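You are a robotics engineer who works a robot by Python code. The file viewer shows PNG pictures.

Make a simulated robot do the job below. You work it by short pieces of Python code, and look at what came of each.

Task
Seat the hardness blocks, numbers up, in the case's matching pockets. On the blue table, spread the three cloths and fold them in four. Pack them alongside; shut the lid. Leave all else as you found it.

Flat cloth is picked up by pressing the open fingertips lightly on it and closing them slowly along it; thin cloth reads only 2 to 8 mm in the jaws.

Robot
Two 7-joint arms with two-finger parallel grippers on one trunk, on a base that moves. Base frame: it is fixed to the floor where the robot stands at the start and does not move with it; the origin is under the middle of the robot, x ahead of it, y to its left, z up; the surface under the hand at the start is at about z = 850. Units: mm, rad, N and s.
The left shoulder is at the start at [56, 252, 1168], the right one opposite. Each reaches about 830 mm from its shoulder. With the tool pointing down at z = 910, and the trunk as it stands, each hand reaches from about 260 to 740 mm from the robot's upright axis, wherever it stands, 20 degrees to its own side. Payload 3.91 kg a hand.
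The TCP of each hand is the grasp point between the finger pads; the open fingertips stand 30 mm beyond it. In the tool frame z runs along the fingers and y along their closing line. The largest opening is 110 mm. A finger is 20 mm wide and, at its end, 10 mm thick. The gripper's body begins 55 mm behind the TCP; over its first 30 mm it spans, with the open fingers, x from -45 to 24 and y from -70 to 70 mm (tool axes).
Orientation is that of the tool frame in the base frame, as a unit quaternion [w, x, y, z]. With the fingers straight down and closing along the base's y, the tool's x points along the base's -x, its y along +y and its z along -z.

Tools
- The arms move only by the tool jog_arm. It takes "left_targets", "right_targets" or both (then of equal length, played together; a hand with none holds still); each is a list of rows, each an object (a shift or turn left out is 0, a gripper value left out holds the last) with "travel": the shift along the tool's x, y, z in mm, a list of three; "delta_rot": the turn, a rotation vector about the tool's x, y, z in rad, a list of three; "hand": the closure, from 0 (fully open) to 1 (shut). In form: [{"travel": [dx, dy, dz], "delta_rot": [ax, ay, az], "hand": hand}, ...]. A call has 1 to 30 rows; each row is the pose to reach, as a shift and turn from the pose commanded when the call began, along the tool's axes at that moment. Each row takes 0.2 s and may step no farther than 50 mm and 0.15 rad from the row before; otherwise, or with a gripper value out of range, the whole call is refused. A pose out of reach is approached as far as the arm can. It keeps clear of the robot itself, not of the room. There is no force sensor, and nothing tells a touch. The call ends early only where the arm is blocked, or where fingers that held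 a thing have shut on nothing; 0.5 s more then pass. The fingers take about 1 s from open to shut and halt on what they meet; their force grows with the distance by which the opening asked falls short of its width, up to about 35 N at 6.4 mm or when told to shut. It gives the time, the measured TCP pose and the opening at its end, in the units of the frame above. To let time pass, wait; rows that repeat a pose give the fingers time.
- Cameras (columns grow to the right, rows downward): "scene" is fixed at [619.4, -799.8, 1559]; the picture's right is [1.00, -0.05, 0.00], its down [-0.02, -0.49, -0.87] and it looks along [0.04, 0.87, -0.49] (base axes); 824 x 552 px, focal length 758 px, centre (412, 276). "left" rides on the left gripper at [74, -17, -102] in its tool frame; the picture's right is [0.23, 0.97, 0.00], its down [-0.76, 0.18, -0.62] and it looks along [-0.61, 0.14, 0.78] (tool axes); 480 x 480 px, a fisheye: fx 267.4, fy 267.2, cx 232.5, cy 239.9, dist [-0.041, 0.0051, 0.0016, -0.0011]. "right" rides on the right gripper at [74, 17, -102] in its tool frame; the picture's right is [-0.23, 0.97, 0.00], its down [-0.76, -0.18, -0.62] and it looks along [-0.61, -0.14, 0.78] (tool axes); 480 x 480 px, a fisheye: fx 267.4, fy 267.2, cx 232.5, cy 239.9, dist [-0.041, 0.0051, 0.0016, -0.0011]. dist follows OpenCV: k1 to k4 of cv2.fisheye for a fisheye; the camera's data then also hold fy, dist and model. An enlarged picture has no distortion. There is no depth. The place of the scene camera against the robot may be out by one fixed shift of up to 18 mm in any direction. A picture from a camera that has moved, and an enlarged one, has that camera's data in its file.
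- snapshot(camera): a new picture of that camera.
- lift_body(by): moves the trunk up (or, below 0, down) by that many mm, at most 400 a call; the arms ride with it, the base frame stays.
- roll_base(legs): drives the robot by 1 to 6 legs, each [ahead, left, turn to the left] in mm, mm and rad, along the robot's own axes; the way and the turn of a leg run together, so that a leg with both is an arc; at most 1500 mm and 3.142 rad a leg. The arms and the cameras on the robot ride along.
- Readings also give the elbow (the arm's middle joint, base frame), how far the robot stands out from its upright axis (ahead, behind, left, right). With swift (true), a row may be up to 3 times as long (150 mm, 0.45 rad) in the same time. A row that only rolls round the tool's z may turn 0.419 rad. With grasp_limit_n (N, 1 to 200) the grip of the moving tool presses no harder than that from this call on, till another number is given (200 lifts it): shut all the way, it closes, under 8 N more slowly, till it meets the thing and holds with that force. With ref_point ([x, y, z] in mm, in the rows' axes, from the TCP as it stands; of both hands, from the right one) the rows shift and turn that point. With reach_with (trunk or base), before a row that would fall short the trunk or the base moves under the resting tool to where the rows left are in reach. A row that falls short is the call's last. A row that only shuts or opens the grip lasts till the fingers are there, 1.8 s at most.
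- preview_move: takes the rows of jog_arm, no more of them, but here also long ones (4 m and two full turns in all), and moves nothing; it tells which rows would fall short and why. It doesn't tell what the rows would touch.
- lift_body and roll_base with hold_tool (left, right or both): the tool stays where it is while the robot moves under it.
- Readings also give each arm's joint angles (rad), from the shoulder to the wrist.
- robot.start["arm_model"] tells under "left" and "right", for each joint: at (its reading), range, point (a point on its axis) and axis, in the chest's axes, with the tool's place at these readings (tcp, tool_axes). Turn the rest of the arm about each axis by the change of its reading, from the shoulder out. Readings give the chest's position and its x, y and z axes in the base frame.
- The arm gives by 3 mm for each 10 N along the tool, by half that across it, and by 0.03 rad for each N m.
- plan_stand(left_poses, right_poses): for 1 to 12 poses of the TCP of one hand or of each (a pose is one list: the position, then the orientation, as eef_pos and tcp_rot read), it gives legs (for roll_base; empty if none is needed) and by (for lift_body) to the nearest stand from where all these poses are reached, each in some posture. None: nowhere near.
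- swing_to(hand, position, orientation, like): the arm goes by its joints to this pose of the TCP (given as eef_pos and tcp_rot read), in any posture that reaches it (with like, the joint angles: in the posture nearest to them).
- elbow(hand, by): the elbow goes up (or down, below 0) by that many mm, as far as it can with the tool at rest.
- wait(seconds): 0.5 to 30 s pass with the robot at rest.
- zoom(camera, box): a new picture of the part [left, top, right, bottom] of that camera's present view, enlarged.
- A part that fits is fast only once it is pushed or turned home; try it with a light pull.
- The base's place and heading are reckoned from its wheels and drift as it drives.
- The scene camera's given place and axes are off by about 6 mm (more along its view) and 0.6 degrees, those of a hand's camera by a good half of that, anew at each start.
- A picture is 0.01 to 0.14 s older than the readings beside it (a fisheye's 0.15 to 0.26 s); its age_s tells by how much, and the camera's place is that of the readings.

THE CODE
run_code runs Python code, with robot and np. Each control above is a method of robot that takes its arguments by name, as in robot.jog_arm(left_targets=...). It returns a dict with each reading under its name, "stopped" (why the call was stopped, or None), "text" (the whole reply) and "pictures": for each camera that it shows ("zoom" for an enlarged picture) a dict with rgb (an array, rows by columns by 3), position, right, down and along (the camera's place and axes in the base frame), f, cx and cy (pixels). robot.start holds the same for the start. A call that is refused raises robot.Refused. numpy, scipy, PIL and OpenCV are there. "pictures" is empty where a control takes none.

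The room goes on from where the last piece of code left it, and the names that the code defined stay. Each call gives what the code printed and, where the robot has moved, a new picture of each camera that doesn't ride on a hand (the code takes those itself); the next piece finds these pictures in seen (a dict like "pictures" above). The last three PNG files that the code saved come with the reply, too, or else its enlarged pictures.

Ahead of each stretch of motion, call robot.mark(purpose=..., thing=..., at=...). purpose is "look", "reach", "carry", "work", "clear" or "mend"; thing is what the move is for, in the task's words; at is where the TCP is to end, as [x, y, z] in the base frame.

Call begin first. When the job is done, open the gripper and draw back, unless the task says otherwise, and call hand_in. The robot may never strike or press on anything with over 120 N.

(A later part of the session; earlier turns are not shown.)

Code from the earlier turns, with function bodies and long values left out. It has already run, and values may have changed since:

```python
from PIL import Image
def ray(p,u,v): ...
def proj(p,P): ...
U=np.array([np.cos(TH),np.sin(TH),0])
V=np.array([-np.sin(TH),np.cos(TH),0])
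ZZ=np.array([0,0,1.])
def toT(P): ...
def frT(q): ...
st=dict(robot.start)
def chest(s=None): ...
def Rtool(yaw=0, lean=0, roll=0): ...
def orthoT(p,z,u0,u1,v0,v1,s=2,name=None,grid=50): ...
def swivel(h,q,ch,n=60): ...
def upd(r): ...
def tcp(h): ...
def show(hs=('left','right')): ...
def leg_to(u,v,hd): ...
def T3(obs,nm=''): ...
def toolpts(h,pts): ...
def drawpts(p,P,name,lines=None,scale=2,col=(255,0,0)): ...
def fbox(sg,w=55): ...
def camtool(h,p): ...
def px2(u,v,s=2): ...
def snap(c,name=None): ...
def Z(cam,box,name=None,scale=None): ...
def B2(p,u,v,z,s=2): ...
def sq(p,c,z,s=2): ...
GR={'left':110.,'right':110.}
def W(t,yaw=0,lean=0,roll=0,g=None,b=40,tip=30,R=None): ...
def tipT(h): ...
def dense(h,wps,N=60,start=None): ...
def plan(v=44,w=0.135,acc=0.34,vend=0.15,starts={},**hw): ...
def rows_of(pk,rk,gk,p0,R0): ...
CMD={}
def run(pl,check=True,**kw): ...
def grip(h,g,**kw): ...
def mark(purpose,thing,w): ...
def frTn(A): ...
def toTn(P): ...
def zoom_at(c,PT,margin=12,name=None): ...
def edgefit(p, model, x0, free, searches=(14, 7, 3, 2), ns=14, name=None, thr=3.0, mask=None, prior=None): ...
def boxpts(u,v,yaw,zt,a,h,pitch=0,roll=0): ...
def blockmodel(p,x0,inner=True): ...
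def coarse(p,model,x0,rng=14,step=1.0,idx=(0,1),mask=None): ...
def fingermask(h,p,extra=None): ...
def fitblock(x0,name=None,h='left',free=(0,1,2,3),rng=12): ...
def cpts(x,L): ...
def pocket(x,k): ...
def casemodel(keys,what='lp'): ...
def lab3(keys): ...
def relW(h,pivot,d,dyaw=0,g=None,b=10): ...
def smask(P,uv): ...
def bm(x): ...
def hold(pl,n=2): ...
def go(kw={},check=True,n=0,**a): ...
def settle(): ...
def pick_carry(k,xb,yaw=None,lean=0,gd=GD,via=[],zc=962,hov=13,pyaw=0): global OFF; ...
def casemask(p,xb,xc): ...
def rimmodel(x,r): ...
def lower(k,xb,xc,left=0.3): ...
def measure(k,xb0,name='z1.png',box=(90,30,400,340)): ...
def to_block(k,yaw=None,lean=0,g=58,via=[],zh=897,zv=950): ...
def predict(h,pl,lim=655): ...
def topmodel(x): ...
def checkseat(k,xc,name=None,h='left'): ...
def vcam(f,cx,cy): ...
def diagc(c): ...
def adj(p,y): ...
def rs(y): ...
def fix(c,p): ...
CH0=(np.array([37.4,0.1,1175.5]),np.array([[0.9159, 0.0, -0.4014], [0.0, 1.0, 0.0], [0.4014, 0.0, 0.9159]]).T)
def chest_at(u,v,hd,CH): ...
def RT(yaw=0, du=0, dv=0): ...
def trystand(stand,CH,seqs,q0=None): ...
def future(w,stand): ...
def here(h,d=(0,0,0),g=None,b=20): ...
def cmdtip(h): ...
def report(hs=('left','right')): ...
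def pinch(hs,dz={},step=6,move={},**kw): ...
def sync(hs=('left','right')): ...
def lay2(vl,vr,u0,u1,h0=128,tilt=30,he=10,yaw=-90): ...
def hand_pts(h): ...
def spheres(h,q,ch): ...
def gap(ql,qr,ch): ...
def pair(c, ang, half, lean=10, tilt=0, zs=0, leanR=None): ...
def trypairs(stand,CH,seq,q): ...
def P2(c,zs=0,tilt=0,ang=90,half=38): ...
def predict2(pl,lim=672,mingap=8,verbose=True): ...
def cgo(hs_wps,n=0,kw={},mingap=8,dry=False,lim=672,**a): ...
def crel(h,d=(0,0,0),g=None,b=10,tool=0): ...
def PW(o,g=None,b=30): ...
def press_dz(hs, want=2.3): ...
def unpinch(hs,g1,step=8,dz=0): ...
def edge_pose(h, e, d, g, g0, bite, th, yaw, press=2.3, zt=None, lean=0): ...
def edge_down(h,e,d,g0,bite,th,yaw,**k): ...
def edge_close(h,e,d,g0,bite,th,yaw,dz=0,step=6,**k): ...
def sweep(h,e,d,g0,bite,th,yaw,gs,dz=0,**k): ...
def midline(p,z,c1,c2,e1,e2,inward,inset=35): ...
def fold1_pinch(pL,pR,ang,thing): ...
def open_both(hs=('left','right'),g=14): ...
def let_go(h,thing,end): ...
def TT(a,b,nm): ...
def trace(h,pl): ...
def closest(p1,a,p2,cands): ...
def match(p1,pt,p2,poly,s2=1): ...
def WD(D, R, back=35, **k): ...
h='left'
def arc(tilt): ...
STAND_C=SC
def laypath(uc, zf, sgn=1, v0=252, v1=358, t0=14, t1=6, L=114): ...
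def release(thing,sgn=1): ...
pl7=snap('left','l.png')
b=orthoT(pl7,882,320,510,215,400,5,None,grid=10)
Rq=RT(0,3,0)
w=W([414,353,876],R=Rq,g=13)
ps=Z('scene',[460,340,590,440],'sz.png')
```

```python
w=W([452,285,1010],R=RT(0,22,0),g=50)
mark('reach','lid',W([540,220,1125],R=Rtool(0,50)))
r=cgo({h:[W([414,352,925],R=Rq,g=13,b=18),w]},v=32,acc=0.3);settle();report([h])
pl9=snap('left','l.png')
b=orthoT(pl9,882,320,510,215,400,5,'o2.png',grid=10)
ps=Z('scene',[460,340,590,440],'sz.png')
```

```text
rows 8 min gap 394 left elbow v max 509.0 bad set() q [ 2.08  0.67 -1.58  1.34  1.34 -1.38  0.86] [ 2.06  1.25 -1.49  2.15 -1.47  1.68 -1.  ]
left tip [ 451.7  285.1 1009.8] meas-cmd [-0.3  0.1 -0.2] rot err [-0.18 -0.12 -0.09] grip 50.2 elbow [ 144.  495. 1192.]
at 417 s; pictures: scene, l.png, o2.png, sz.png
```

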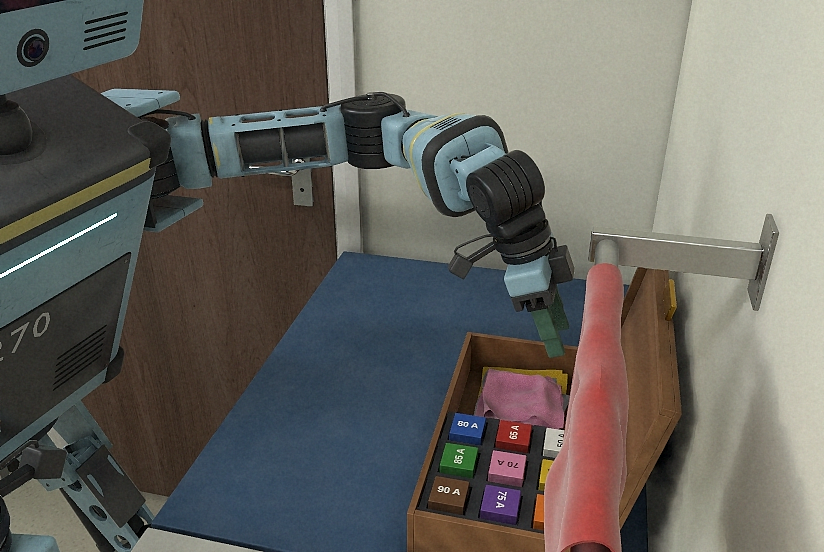

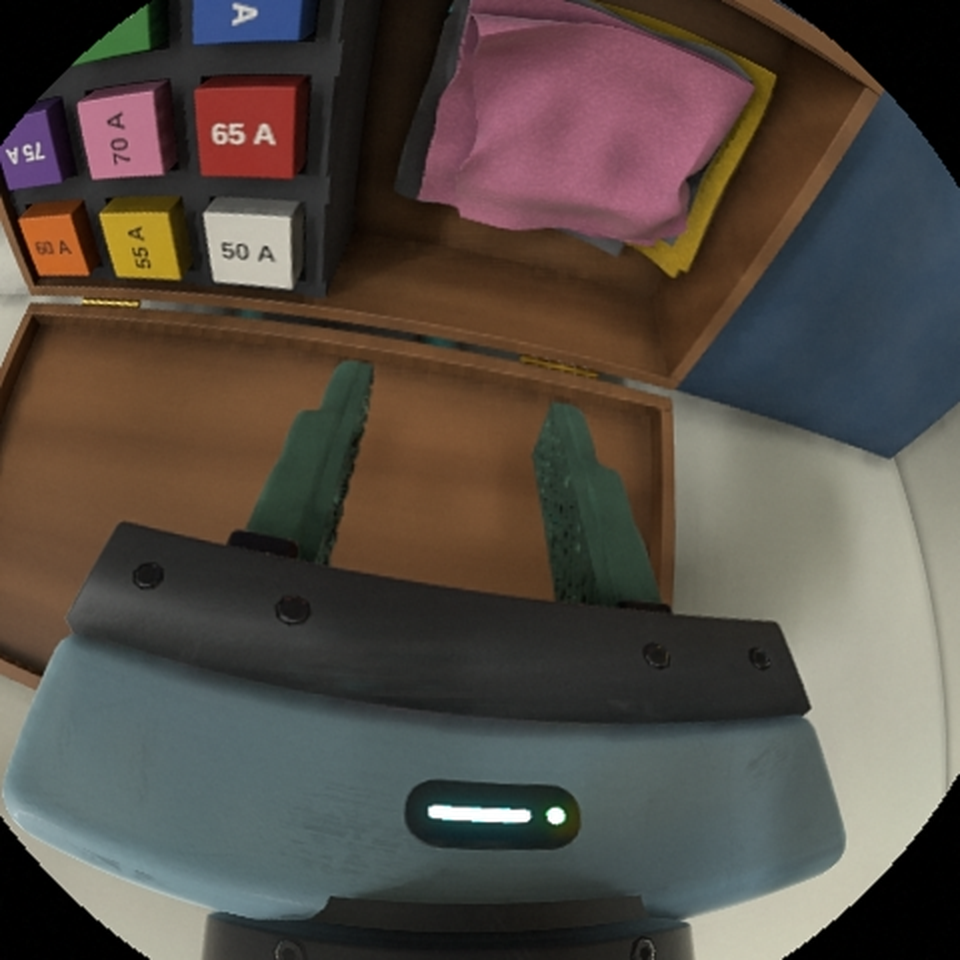

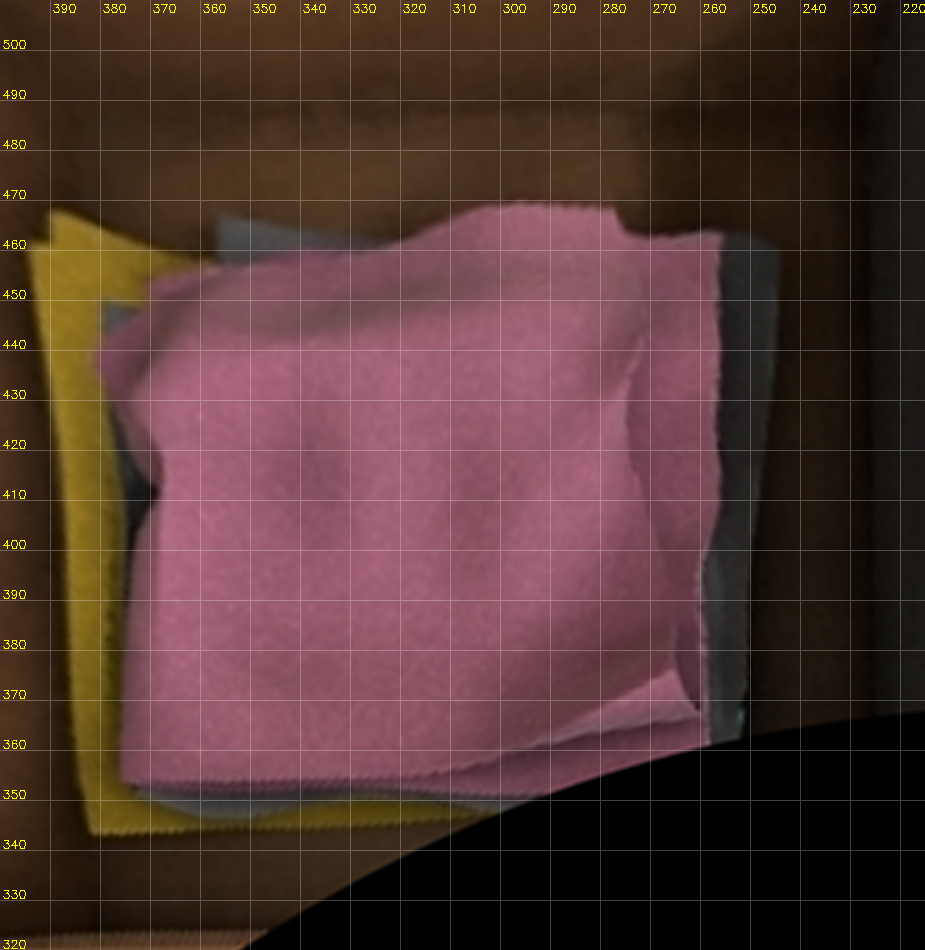

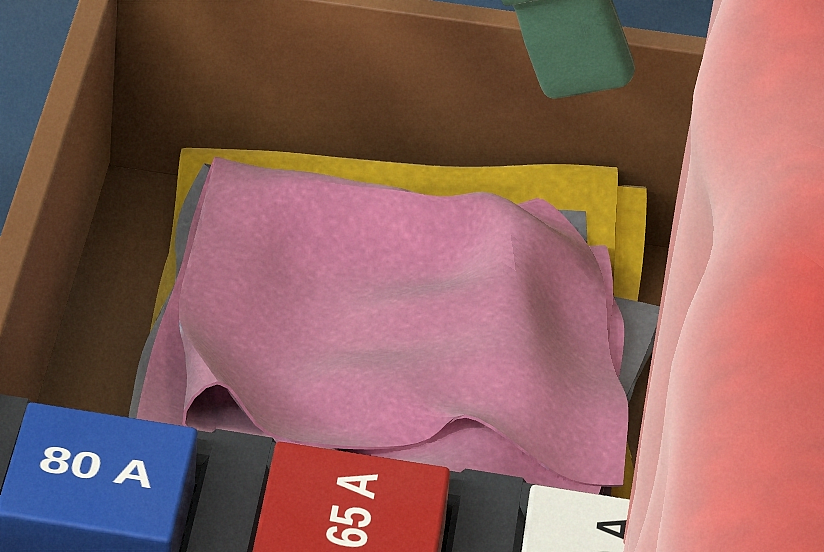

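```python
pt1=Z('scene',[630,255,710,335],'sz.png');pt2=Z('scene',[590,250,720,552],'sz2.png')
for nm,a in [('hinge L',(520,358)),('hinge L2',(597,376)),('hinge R',(83,301)),('hinge R2',(140,305))]:
    print(nm,[B2(pl9,*a,z).round(1) for z in (923,926)])
for nm,a in [('hinge L',(468,413)),('hinge R',(95,359)),('R2',(45,355))]:
    print(nm,[B2(pl7,*a,z).round(1) for z in (923,926)])
T3([(pl9,*px2(520,358,2)),(pl7,*px2(468,413,2))],'hinge');T3([(pl9,*px2(140,305,2)),(pl7,*px2(95,359,2))],'hinge')
```

```text
hinge L [array([514.3, 320.8, 923. ]), array([511.2, 319.9, 926. ])]
hinge L2 [array([513.7, 361.4, 923. ]), array([510.6, 359.8, 926. ])]
hinge R [array([520.8,  77.1, 923. ]), array([517.6,  80.3, 926. ])]
hinge R2 [array([520.3, 118.9, 923. ]), array([517.1, 121.4, 926. ])]
hinge L [array([511.4, 320.4, 923. ]), array([509. , 319.9, 926. ])]
hinge R [array([516.9, 118. , 923. ]), array([514.4, 120.6, 926. ])]
R2 [array([518.8,  77.3, 923. ]), array([516.2,  80.6, 926. ])]
hinge [504.6 318.6 932. ] [0.5 0.5]
hinge [504.1 131.6 938.4] [0.1 0.1]
at 417 s; pictures: sz.png, sz2.png
```

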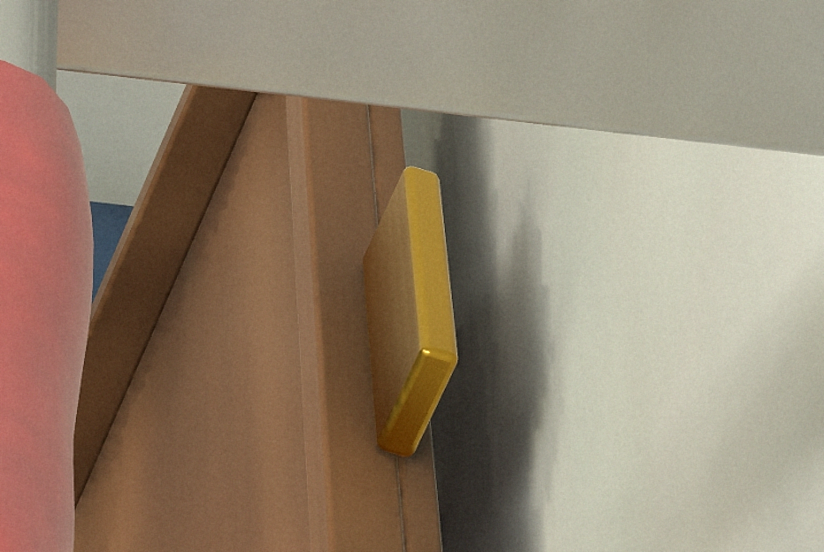

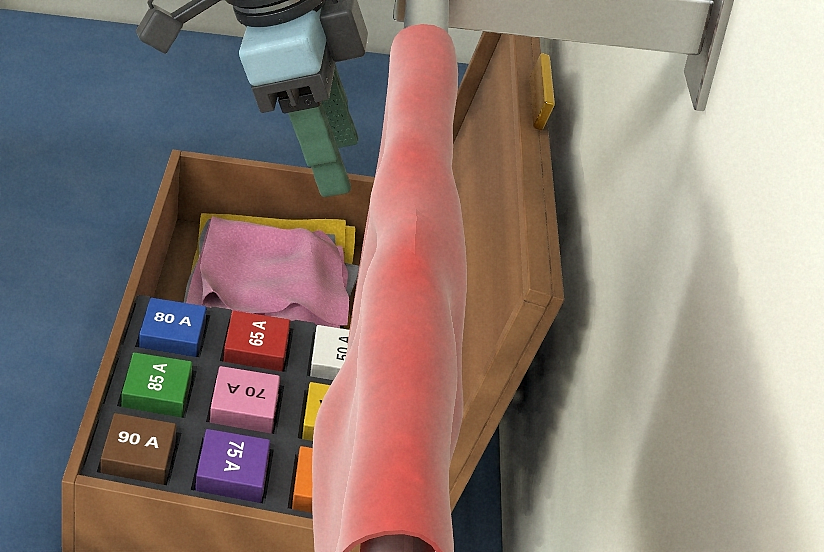

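```python
def atv(p,a,v):
    d=ray(p,*a);o=toT(p['position']);dT=np.array([d@U,d@V,d[2]]);return o+dT*(v-o[1])/dT[1]
for nm,a,v in [('R top front',(420,350),190),('R top back',(457,357),190),('R base front',(379,448),190),('R base back',(414,455),190),('L top front',(406,168),250),('L top back',(438,174),250),('L base front',(362,262),250)]:
    print(nm,atv(pt1,a,v).round(1))
for nm,a in [('lid rim corner',(524,297)),('lid outer corner',(563,302))]: print(nm,atv(pt2,a,37).round(1))
trystand(STAND_C,CH0,dict(left=[([495,220,1150],Rtool(0,55)),([572,220,1130],Rtool(0,55)),([500,220,1140],Rtool(0,55)),([400,220,1105],Rtool(0,55)),([320,220,1030],Rtool(0,55)),([303,220,938],Rtool(0,55)),([250,220,975],Rtool(0,50))]))
```

```text
R top front [ 564.7  190.  1135.3]
R top back [ 570.3  190.  1134.9]
R base front [ 561.7  190.  1116.9]
R base back [ 567.   190.  1116.5]
L top front [ 564.9  250.  1134.7]
L top back [ 570.   250.  1134.3]
L base front [ 561.   250.  1116.2]
lid rim corner [ 553.4   37.  1110. ]
lid outer corner [ 571.9   37.  1110.8]
stand (-258, 120, -10) z 1176.0
   left [495, 220, 1150] err 0.0 [ 2.21  0.62 -1.59  1.52  0.89 -1.26  1.17] elbow [ 147.  475. 1232.]  
   left [572, 220, 1130] err 0.0 [ 2.15  0.46 -1.59  1.11  0.92 -1.07  0.99] elbow [ 164.  425. 1218.]  
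   left [500, 220, 1140] err 0.0 [ 2.2   0.61 -1.59  1.51  0.87 -1.24  1.18] elbow [ 148.  474. 1228.]  
   left [400, 220, 1105] err 0.0 [ 2.18  0.75 -1.62  1.95  0.79 -1.43  1.44] elbow [ 131.  515. 1217.]  
   left [320, 220, 1030] err 0.0 [ 2.07  0.79 -1.7   2.25  0.61 -1.57  1.68] elbow [ 129.  527. 1185.]  
   left [303, 220, 938] err 0.0 [ 1.89  0.76 -1.84  2.25  0.36 -1.55  1.81] elbow [ 131.  520. 1136.]  
   left [250, 220, 975] err 0.0 [ 1.96  0.77 -1.75  2.42  0.57 -1.69  1.83] elbow [ 132.  522. 1156.]
at 417 s; pictures: none, as the robot has not moved
```

```python
psn=snap('scene')
def az(p,a):
    d=ray(p,*a);return toT(p['position'])[:2],np.array([d@U,d@V])/np.hypot(d@U,d@V)
def inter(A,B):
    t=np.linalg.solve(np.array([A[1],-B[1]]).T,B[0]-A[0]);return A[0]+t[0]*A[1]
for a in [(897,462),(922,545),(940,640)]:
    for s_ in [(692,2),(654,225)]: print(inter(az(pl9,px2(*a,2)),az(psn,s_)).round(1))
RL=Rtool(0,62);fL=np.array([RL[:,2]@U,RL[:,2]@V,RL[2,2]])
w=W([522,220,1152],R=RL,g=84)
mark('reach','lid',W([571,220,1127],R=RL))
r=cgo({h:[W([462,250,1105],R=RT(0,42,0),g=70,b=40),w]},acc=0.3);settle();report([h])
pl10=snap('left','l.png');pz10=Z('left',[130,110,330,310],'lz.png');pt3=Z('scene',[590,200,720,340],'sz.png')
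```

```text
[581.1 767.2]
[586.  777.1]
[581.5 772.3]
[586.5 782.3]
[581.6 773.6]
[586.6 783.6]
rows 8 min gap 394 left elbow v max 499.0 bad set() q [ 2.18  0.59 -1.61  1.46  0.74 -1.16  1.22] [ 2.06  1.25 -1.49  2.15 -1.46  1.68 -1.  ]
left tip [ 522.1  219.8 1152. ] meas-cmd [ 0.1 -0.2 -0. ] rot err [0.01 0.06 0.03] grip 84.1 elbow [ 149.  470. 1224.]
at 420 s; pictures: scene, l.png, lz.png, sz.png
```

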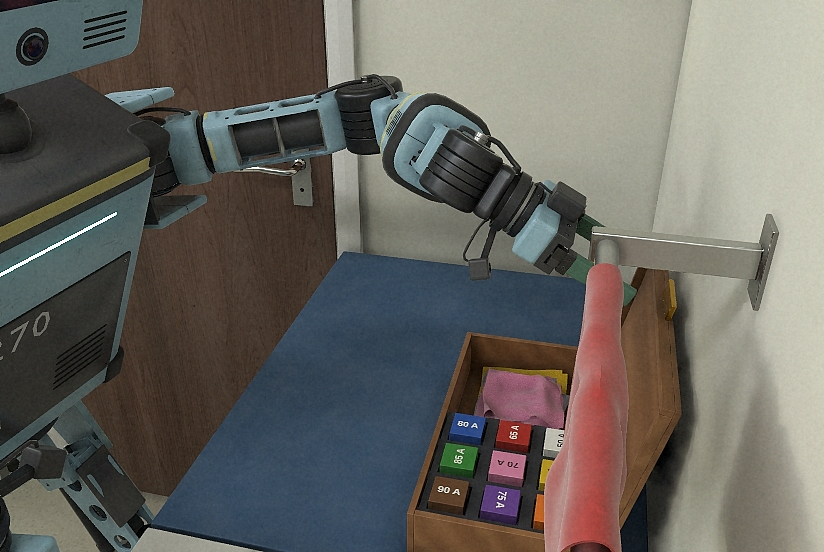

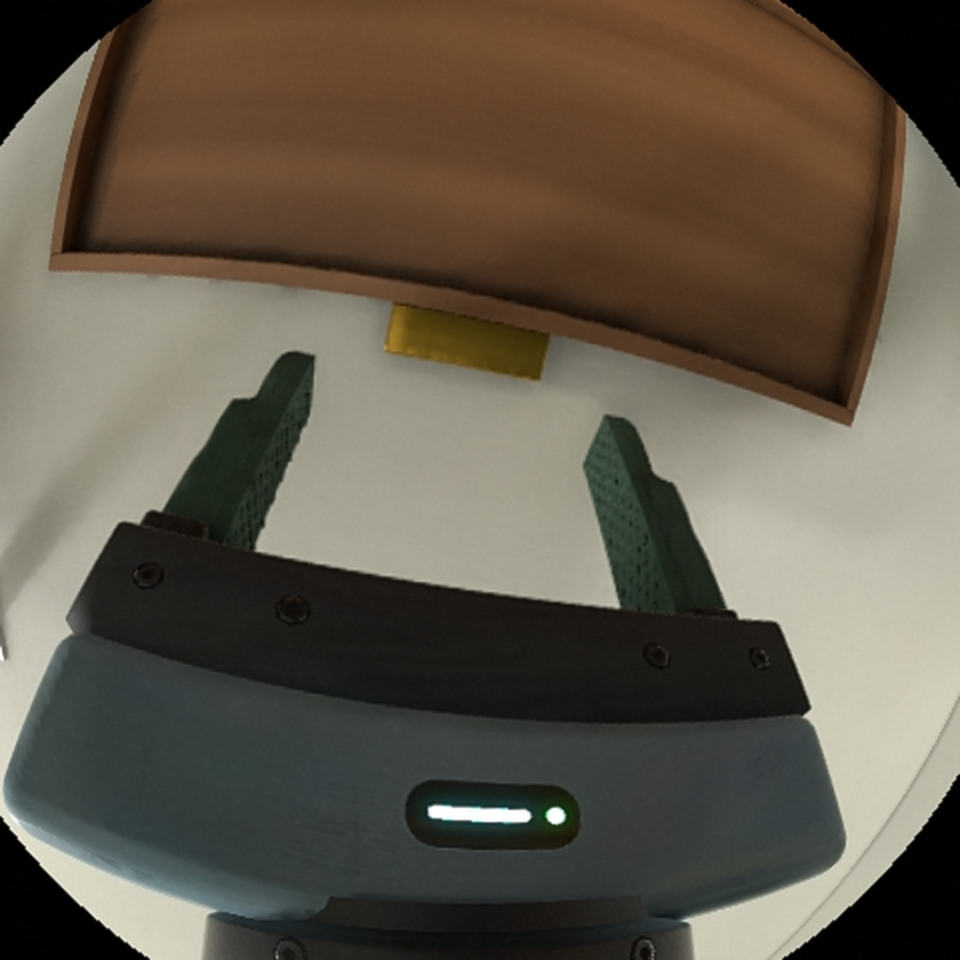

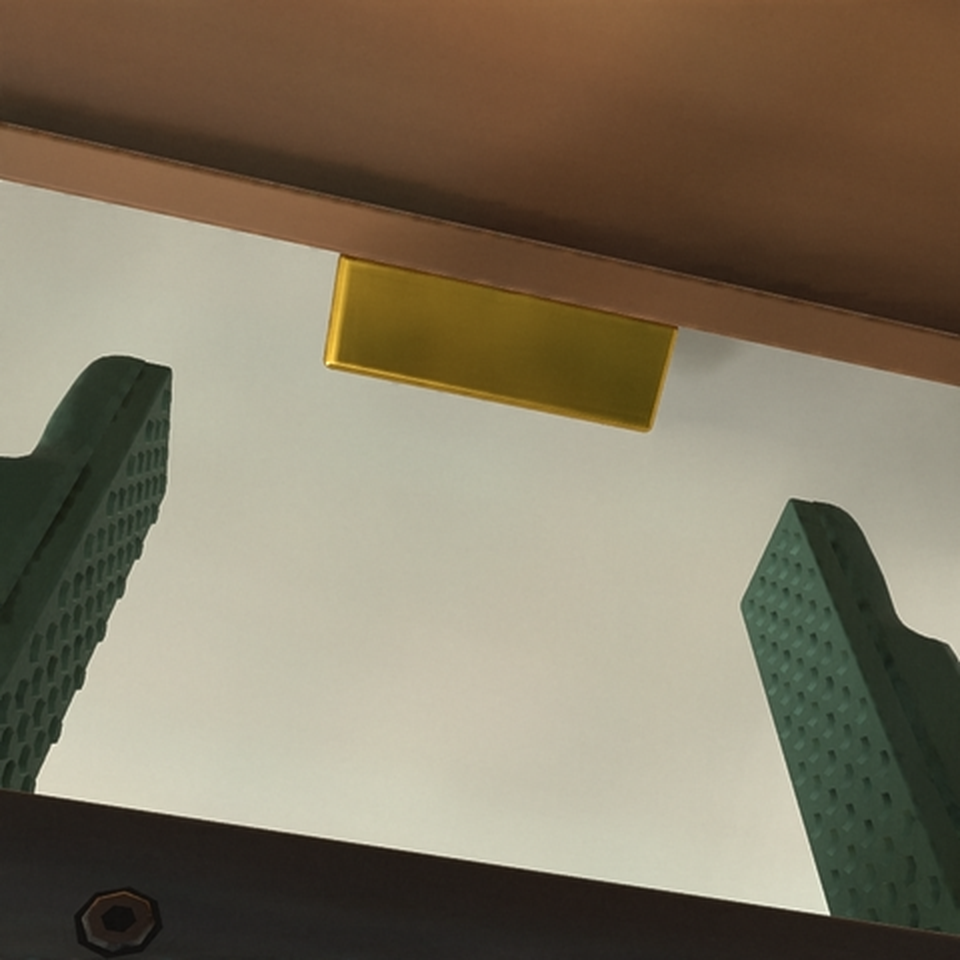

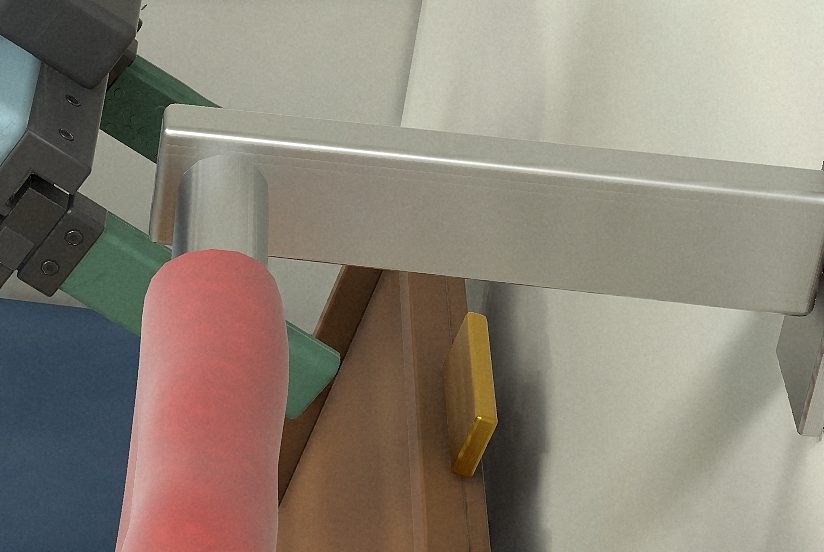

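```python
tr=T3([(pz10,*px2(323,368,2)),(pt1,420,351)],'tab top R');tl=T3([(pz10,*px2(652,434,2)),(pt1,405,168)],'tab top L')
cr=T3([(pl10,*px2(49,270,2)),(pt2,545,297)],'lid rim top R?')
for a in [(49,270),(852,427)]:
    d=ray(pl10,*px2(*a,2));o=toT(pl10['position']);dT=np.array([d@U,d@V,d[2]]);print([ (o+dT*(u-o[0])/dT[0]).round(1) for u in (546,550,554)])
for a in [(340,254),(678,327)]:
    d=ray(pz10,*px2(*a,2));o=toT(pz10['position']);dT=np.array([d@U,d@V,d[2]]);print('rim edge',[ (o+dT*(u-o[0])/dT[0]).round(1) for u in (550,)])
p,R=tcp('left');g=st['left_grip_width']
for x in (10,-10):
    for y in (g/2,g/2+10):
        P=p+30*R[:,2]-y*R[:,1]+x*R[:,0];print(x,y,toT(P).round(1),proj(pt3,P[None]).round(), (proj(pz10,P[None])*2).round())
pt4=Z('scene',[630,380,700,450],'sz.png')
```

```text
tab top R [ 565.1  192.8 1136.5] [2.6 2.6]
tab top L [ 564.7  251.7 1136.2] [2.2 2.2]
lid rim top R? [ 563.7   32.9 1118.5] [3. 3.]
[array([ 546. ,   51.1, 1123.1]), array([ 550. ,   47.6, 1122.6]), array([ 554. ,   44.1, 1122.1])]
[array([ 546. ,  400.4, 1119.2]), array([ 550. ,  404.9, 1118.6]), array([ 554. ,  409.4, 1118. ])]
rim edge [array([ 550. ,  194.5, 1121.9])]
rim edge [array([ 550. ,  249.4, 1121.3])]
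10 42.05 [ 517.3  177.8 1143.1] [[299. 390.]] [[171. 357.]]
10 52.05 [ 517.3  167.8 1143.1] [[298. 409.]] [[ 90. 340.]]
-10 42.05 [ 526.8  177.7 1160.8] [[345. 338.]] [[164. 490.]]
-10 52.05 [ 526.7  167.7 1160.8] [[345. 356.]] [[ 89. 476.]]
at 420 s; pictures: sz.png
```

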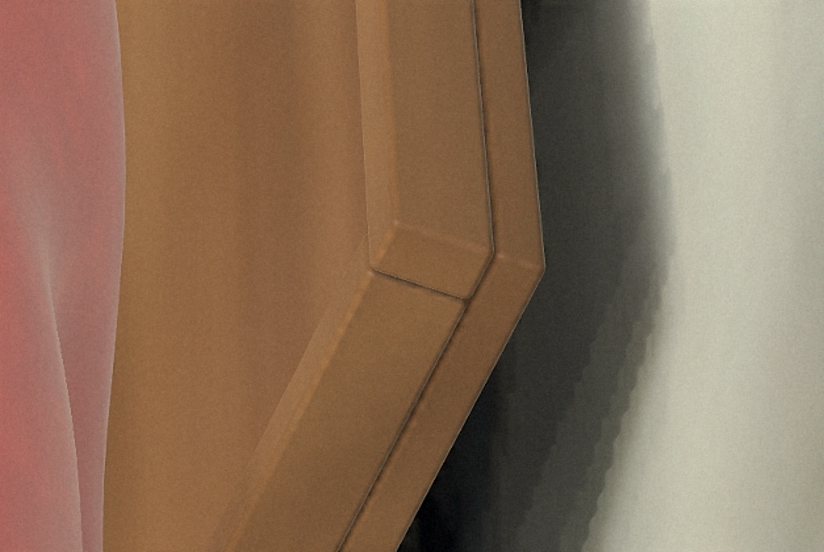

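```python
piv=np.array([566.5,222,1133.]);tip0=piv+5*fL
w=W(tip0,R=RL,g=78)
mark('reach','lid',w)
r=cgo({h:[w]},v=18,vend=0.08,acc=0.25,n=1);settle();report([h])
pz11=Z('left',[130,110,330,310],'lz.png');pt3=Z('scene',[630,255,710,335],'sz.png')
```

```text
rows 7 min gap 394 left elbow v max 467.0 bad set() q [ 2.13  0.5  -1.62  1.22  0.75 -1.02  1.14] [ 2.06  1.25 -1.49  2.15 -1.47  1.68 -1.  ]
left tip [ 571.5  222.4 1130.2] meas-cmd [ 0.6  0.4 -0.5] rot err [-0.15  0.06 -0.01] grip 78.1 elbow [ 160.  441. 1212.]
at 422 s; pictures: scene, lz.png, sz.png
```

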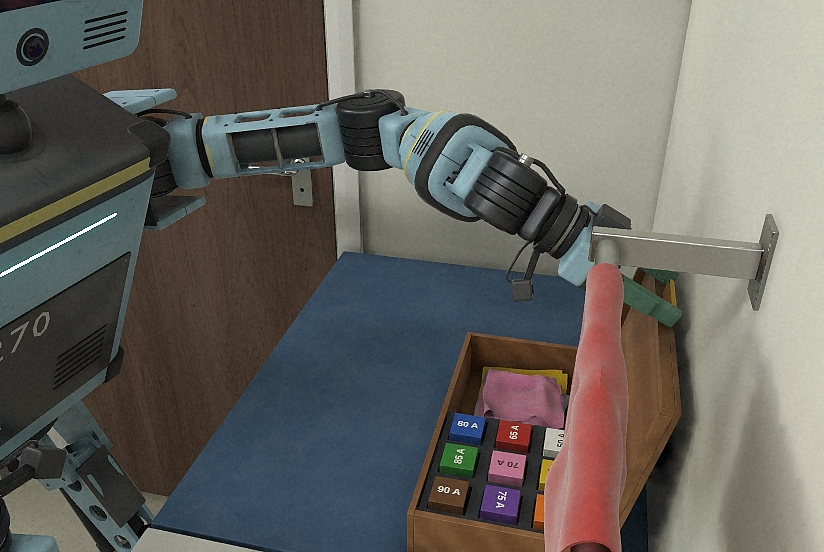

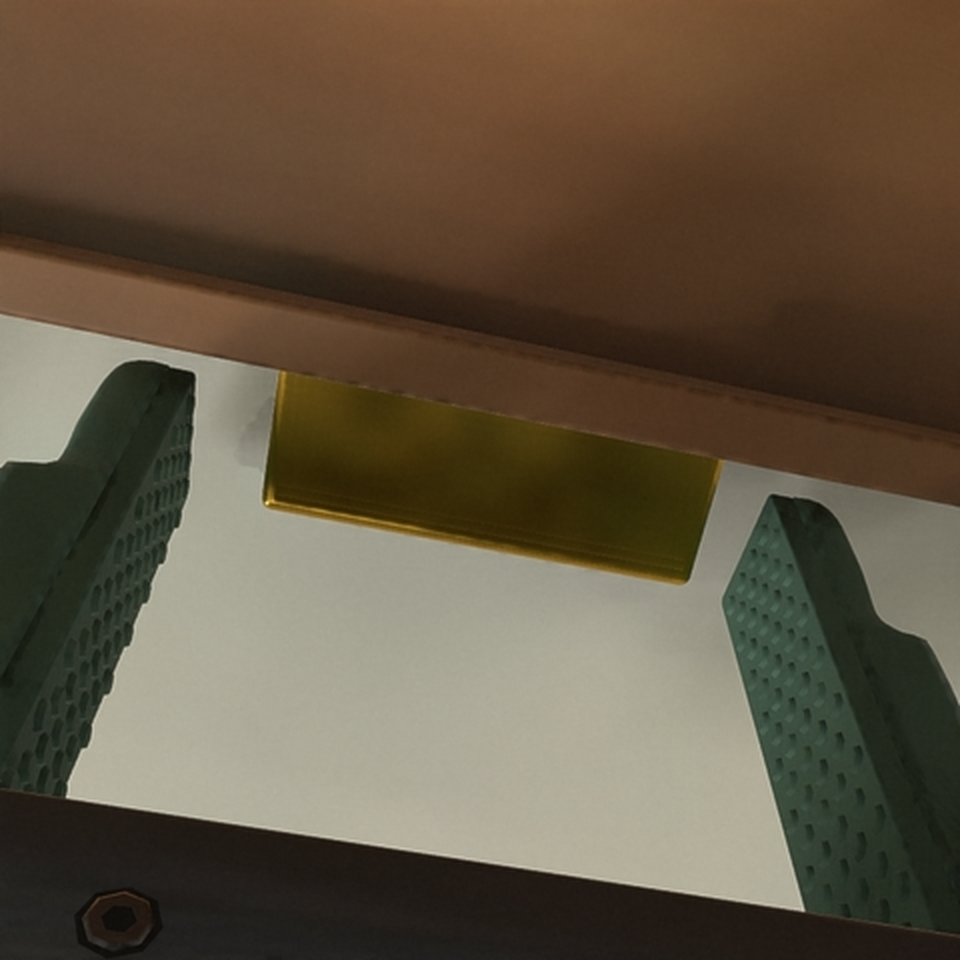

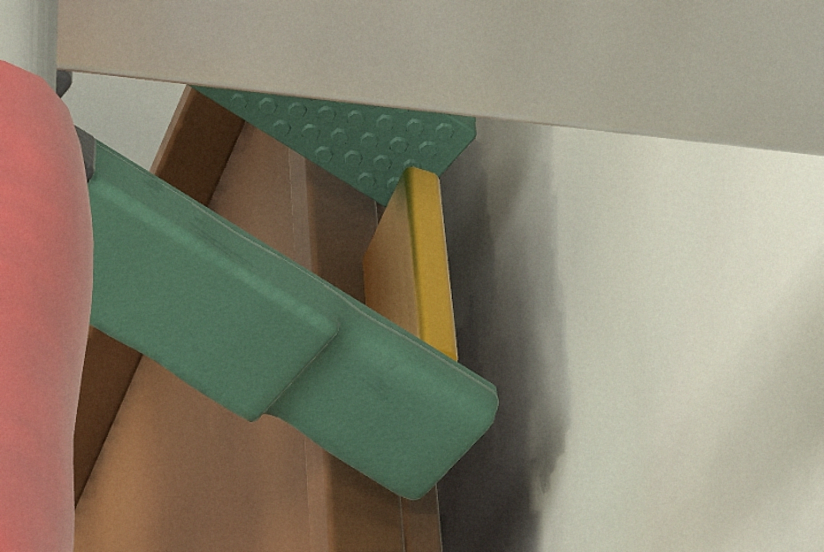

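```python
p0,R0=CMD[h];mark('work','lid',W([305,218,938],R=RL))
r=run({h:(np.array([p0+1.5*V]*2),np.array([R0]*2),np.array([68.,0.]),p0,R0)},check=False,grasp_limit_n=14)
report([h]);print(r['text'][:300])
pt3=Z('scene',[630,255,710,335],'sz.png')
H=np.array([513,926.5]);pv=toT(CMD[h][0]+25*RL[:,2]);print(pv)
rel=pv[[0,2]]-H;rad=np.linalg.norm(rel);a0=np.arctan2(rel[1],rel[0]);a1=np.pi-np.arcsin((939.5-H[1])/rad);print(rad,np.degrees([a0,a1]))
n=22;s=np.linspace(0,1,n+1)[1:];s=0.12*s+0.88*(3*s**2-2*s**3)
aa=a0+(a1-a0)*s
PV=np.stack([H[0]+rad*np.cos(aa),pv[1]+0.016*(H[0]+rad*np.cos(aa)-pv[0]),H[1]+rad*np.sin(aa)],1)
plL={h:(np.array([frT(x)-25*RL[:,2] for x in PV]),np.array([RL]*n),np.zeros(n),*CMD[h])}
predict2(plL);print(robot.preview_move(left_targets=rows_of(*plL[h]))['text']);print(PV[[0,5,10,15,-3,-2,-1]].round(1))
```

```text
left tip [ 571.1  223.5 1130.2] meas-cmd [ 0.2  0.  -0.5] rot err [0.01 0.06 0.03] grip 59.9 elbow [ 160.  442. 1212.]
t: 423.7
left_eef_pos: [929.2, -89.5, 1144.3]
left_tcp_rot: [0.509, 0.127, 0.848, -0.076]
left_grip_width: 59.9
left_joint angles: [2.135, 0.503, -1.63, 1.216, 0.754, -1.012, 1.147]
left_elbow: [625.0, 231.9, 1212.1]
right_eef_pos: [337.0, -431.2, 1029.1]
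right_tcp_rot: [0.001, 0.751, 0.66, 0.003]
r
[ 566.5  223.5 1133. ]
213.31783797891816 [ 75.48 176.51]
rows 22 min gap 345 left elbow v max 526.0 bad set() q [ 1.86  0.74 -1.89  2.25  0.18 -1.6   1.87] [ 2.06  1.25 -1.49  2.15 -1.47  1.68 -1.  ]
every row is in reach
[[ 562.6  223.4 1134. ]
 [ 494.4  222.3 1139. ]
 [ 387.6  220.6 1099.1]
 [ 316.7  219.5 1010. ]
 [ 301.1  219.3  951.3]
 [ 300.4  219.2  943.5]
 [ 300.1  219.2  939.5]]
at 424 s; pictures: scene, sz.png
```

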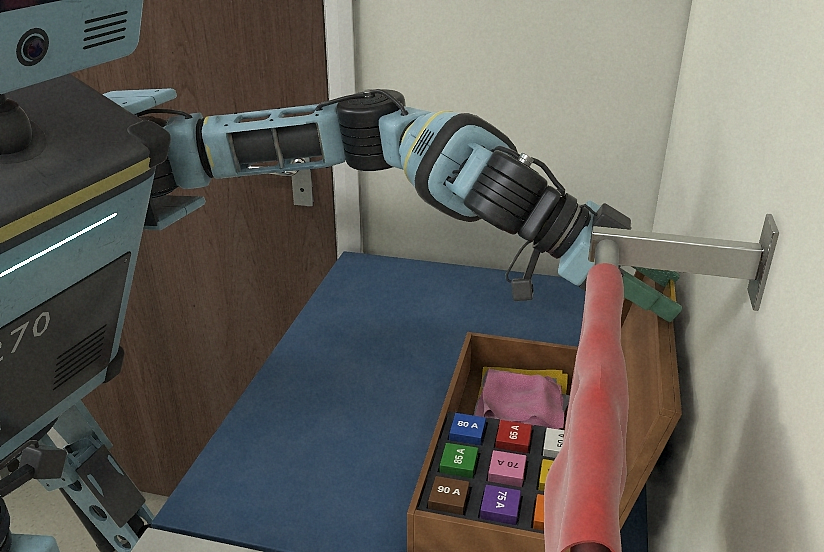

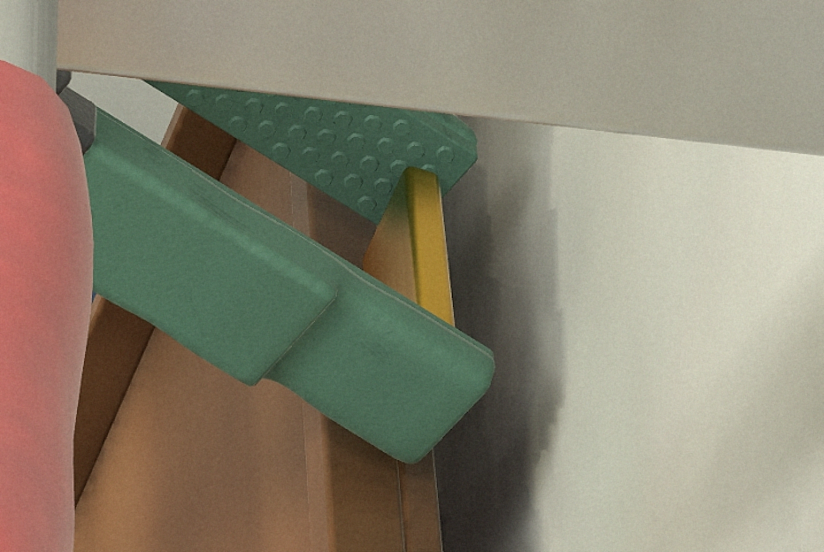

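```python
r=run(hold(plL,1))
if r.get('stopped'):sync()
settle();report([h])
pl12=snap('left','l.png');pt3=Z('scene',[380,320,660,552],'sz.png')
```

```text
left tip [304.4 219.8 936.5] meas-cmd [-0.1  0.6 -0.7] rot err [-0.3   0.07 -0.05] grip 59.9 elbow [ 132.  515. 1125.]
at 429 s; pictures: scene, l.png, sz.png
```

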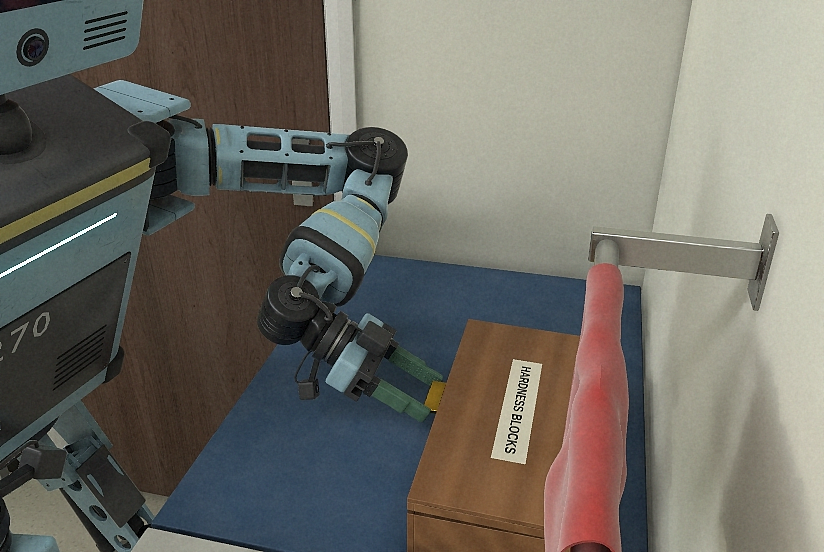

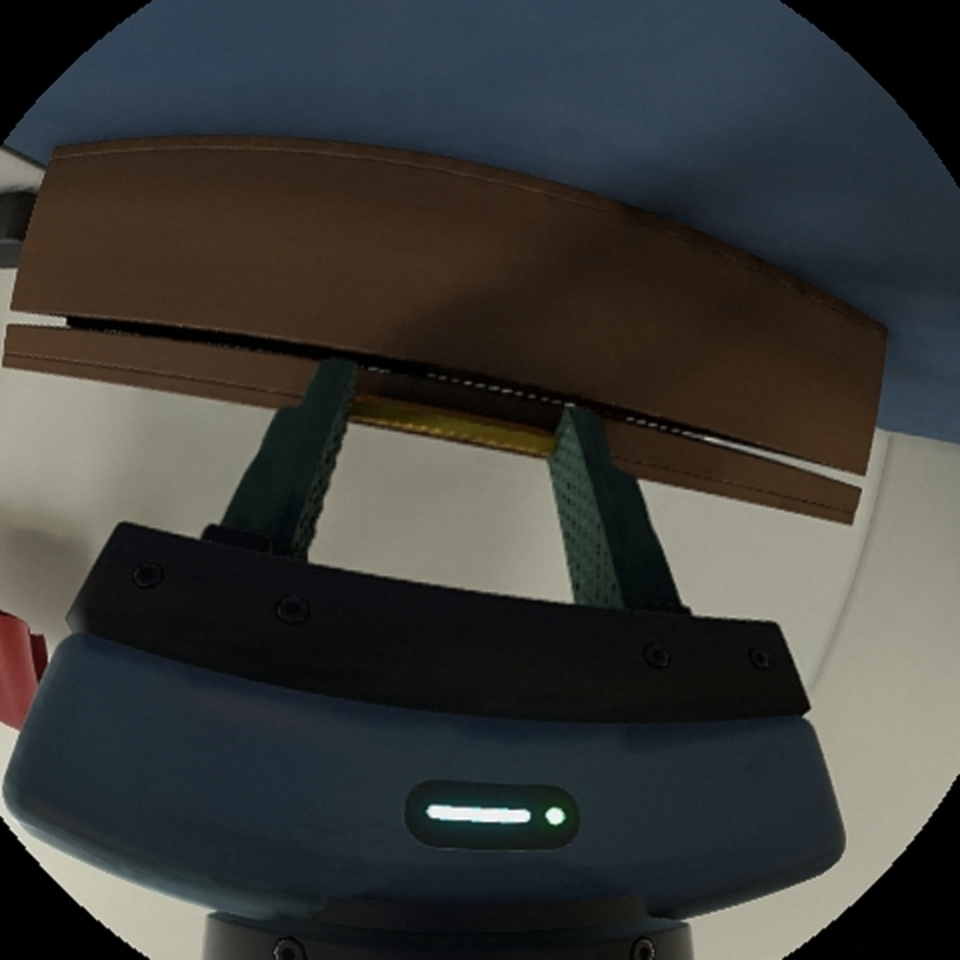

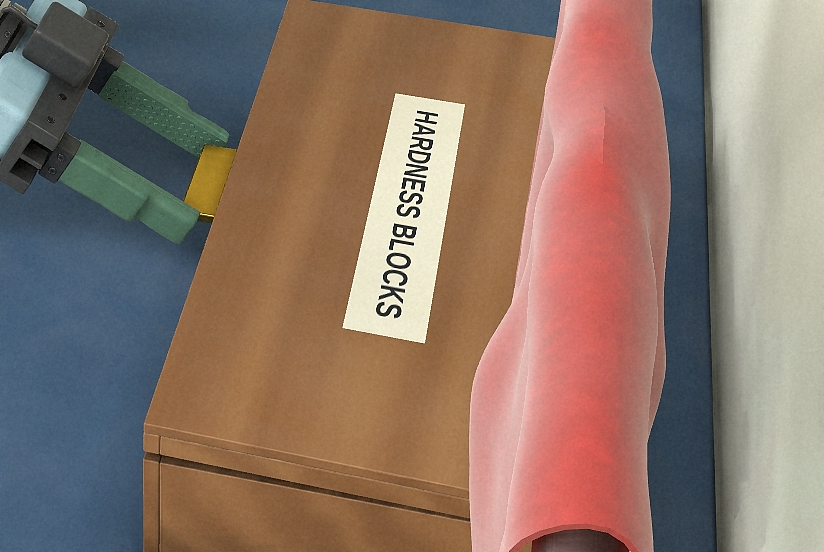

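```python
mark('work','lid',CMD[h][0]-6*ZZ)
r=cgo({h:[crel(h,(0,0,-6))]},v=3,acc=0.5,vend=0.4,n=1);settle();report([h])
pl12=snap('left','l.png');pt3=Z('scene',[400,470,560,552],'sz.png')
```

```text
rows 4 min gap 354 left elbow v max 515.0 bad set() q [ 1.85  0.73 -1.9   2.24  0.17 -1.6   1.88] [ 2.06  1.25 -1.49  2.15 -1.47  1.68 -1.  ]
left tip [304.3 219.6 931.2] meas-cmd [-0.2  0.3  0. ] rot err [-0.3   0.07 -0.05] grip 59.9 elbow [ 133.  513. 1122.]
at 431 s; pictures: scene, l.png, sz.png
```

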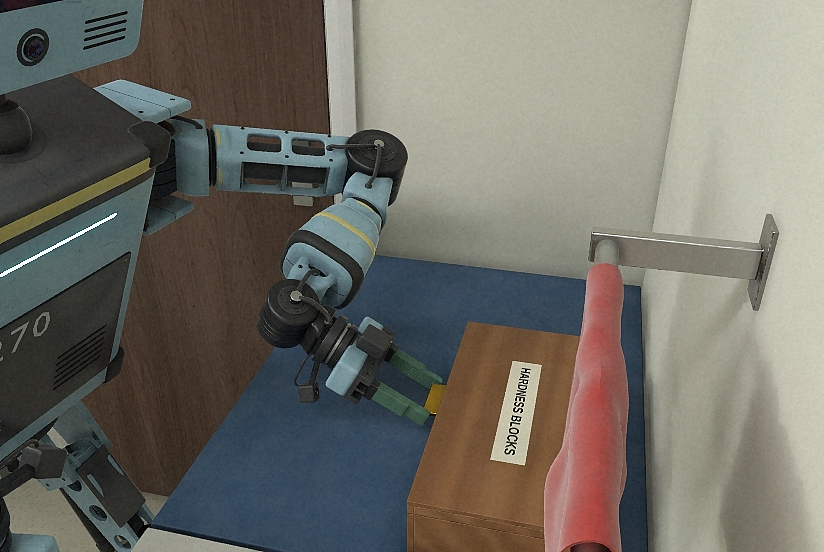

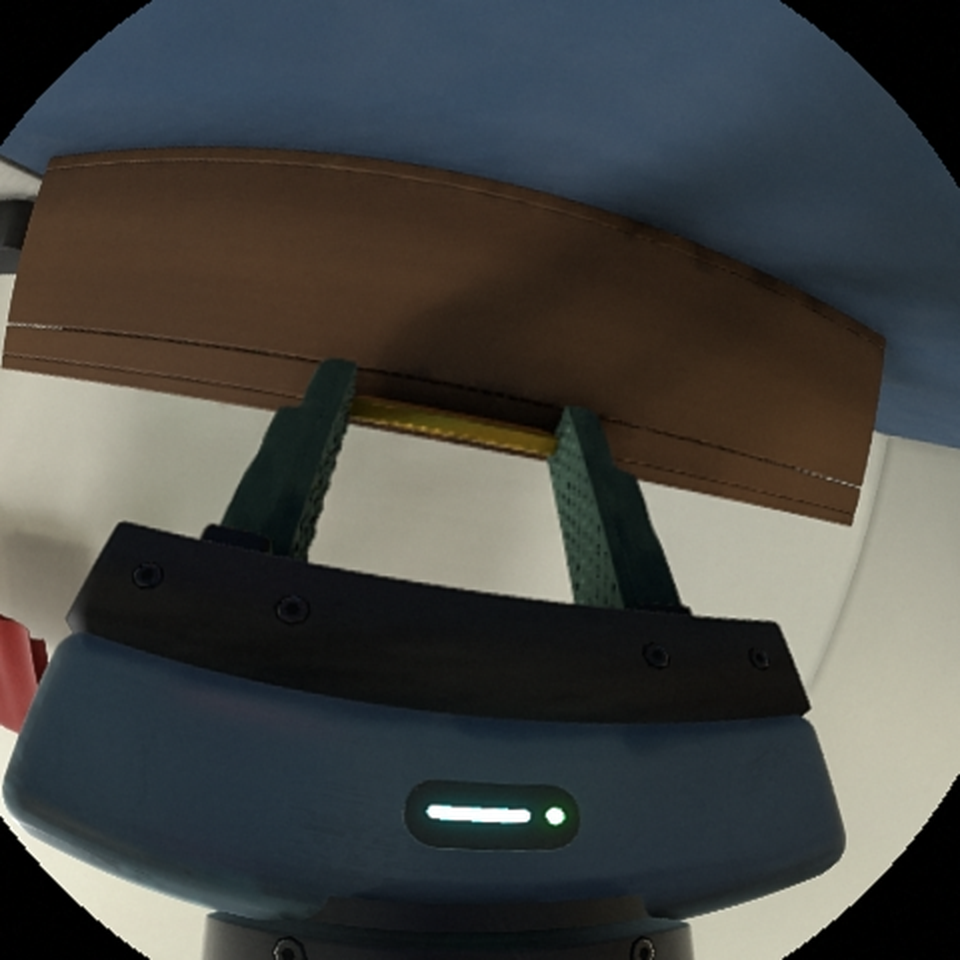

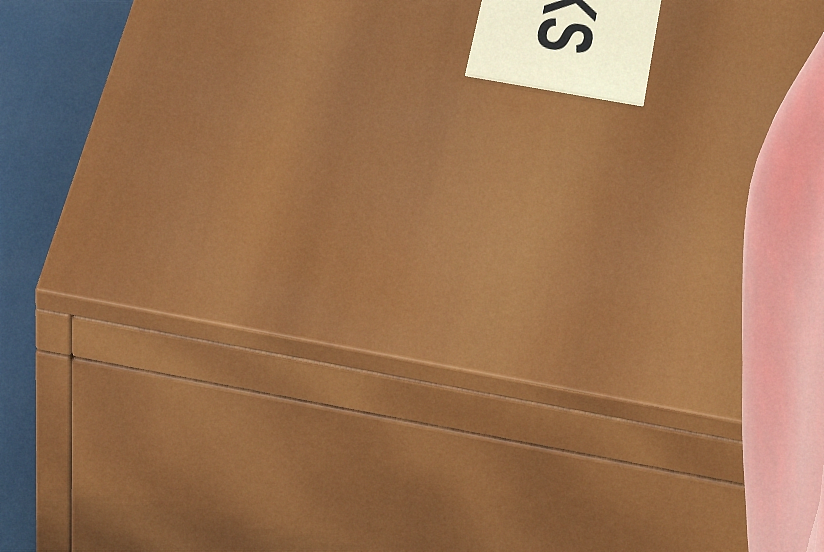

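```python
wend=W([215,290,1040],R=RT(0,25,0),g=80)
mark('clear','lid',wend)
p0,R0=CMD[h];GR[h]=60.
r=run({h:(np.array([p0]*2),np.array([R0]*2),np.array([76.,80.]),p0,R0)},check=False,grasp_limit_n=200)
r=cgo({h:[crel(h,(0,0,4),g=80,b=15,tool=-38),wend]},v=34,acc=0.3);settle();report()
ps=snap('scene','s.png');pl13=snap('left','l.png');pr13=snap('right','r.png')
```

```text
rows 9 min gap 350 left elbow v max 593.0 bad set() q [ 2.17  1.03 -1.51  2.36  1.36 -1.62  1.48] [ 2.06  1.25 -1.49  2.15 -1.47  1.68 -1.  ]
left tip [ 214.7  289.6 1040. ] meas-cmd [-0.3 -0.4  0. ] rot err [ 0.13 -0.02  0.06] grip 79.9 elbow [  76.  593. 1205.]
right tip [  78.5 -276.3  999.1] meas-cmd [ 0.3 -0.1 -0.1] rot err [-0.   -0.    0.09] grip 44.2 elbow [-168. -459. 1180.]
at 434 s; pictures: scene, s.png, l.png, r.png
```

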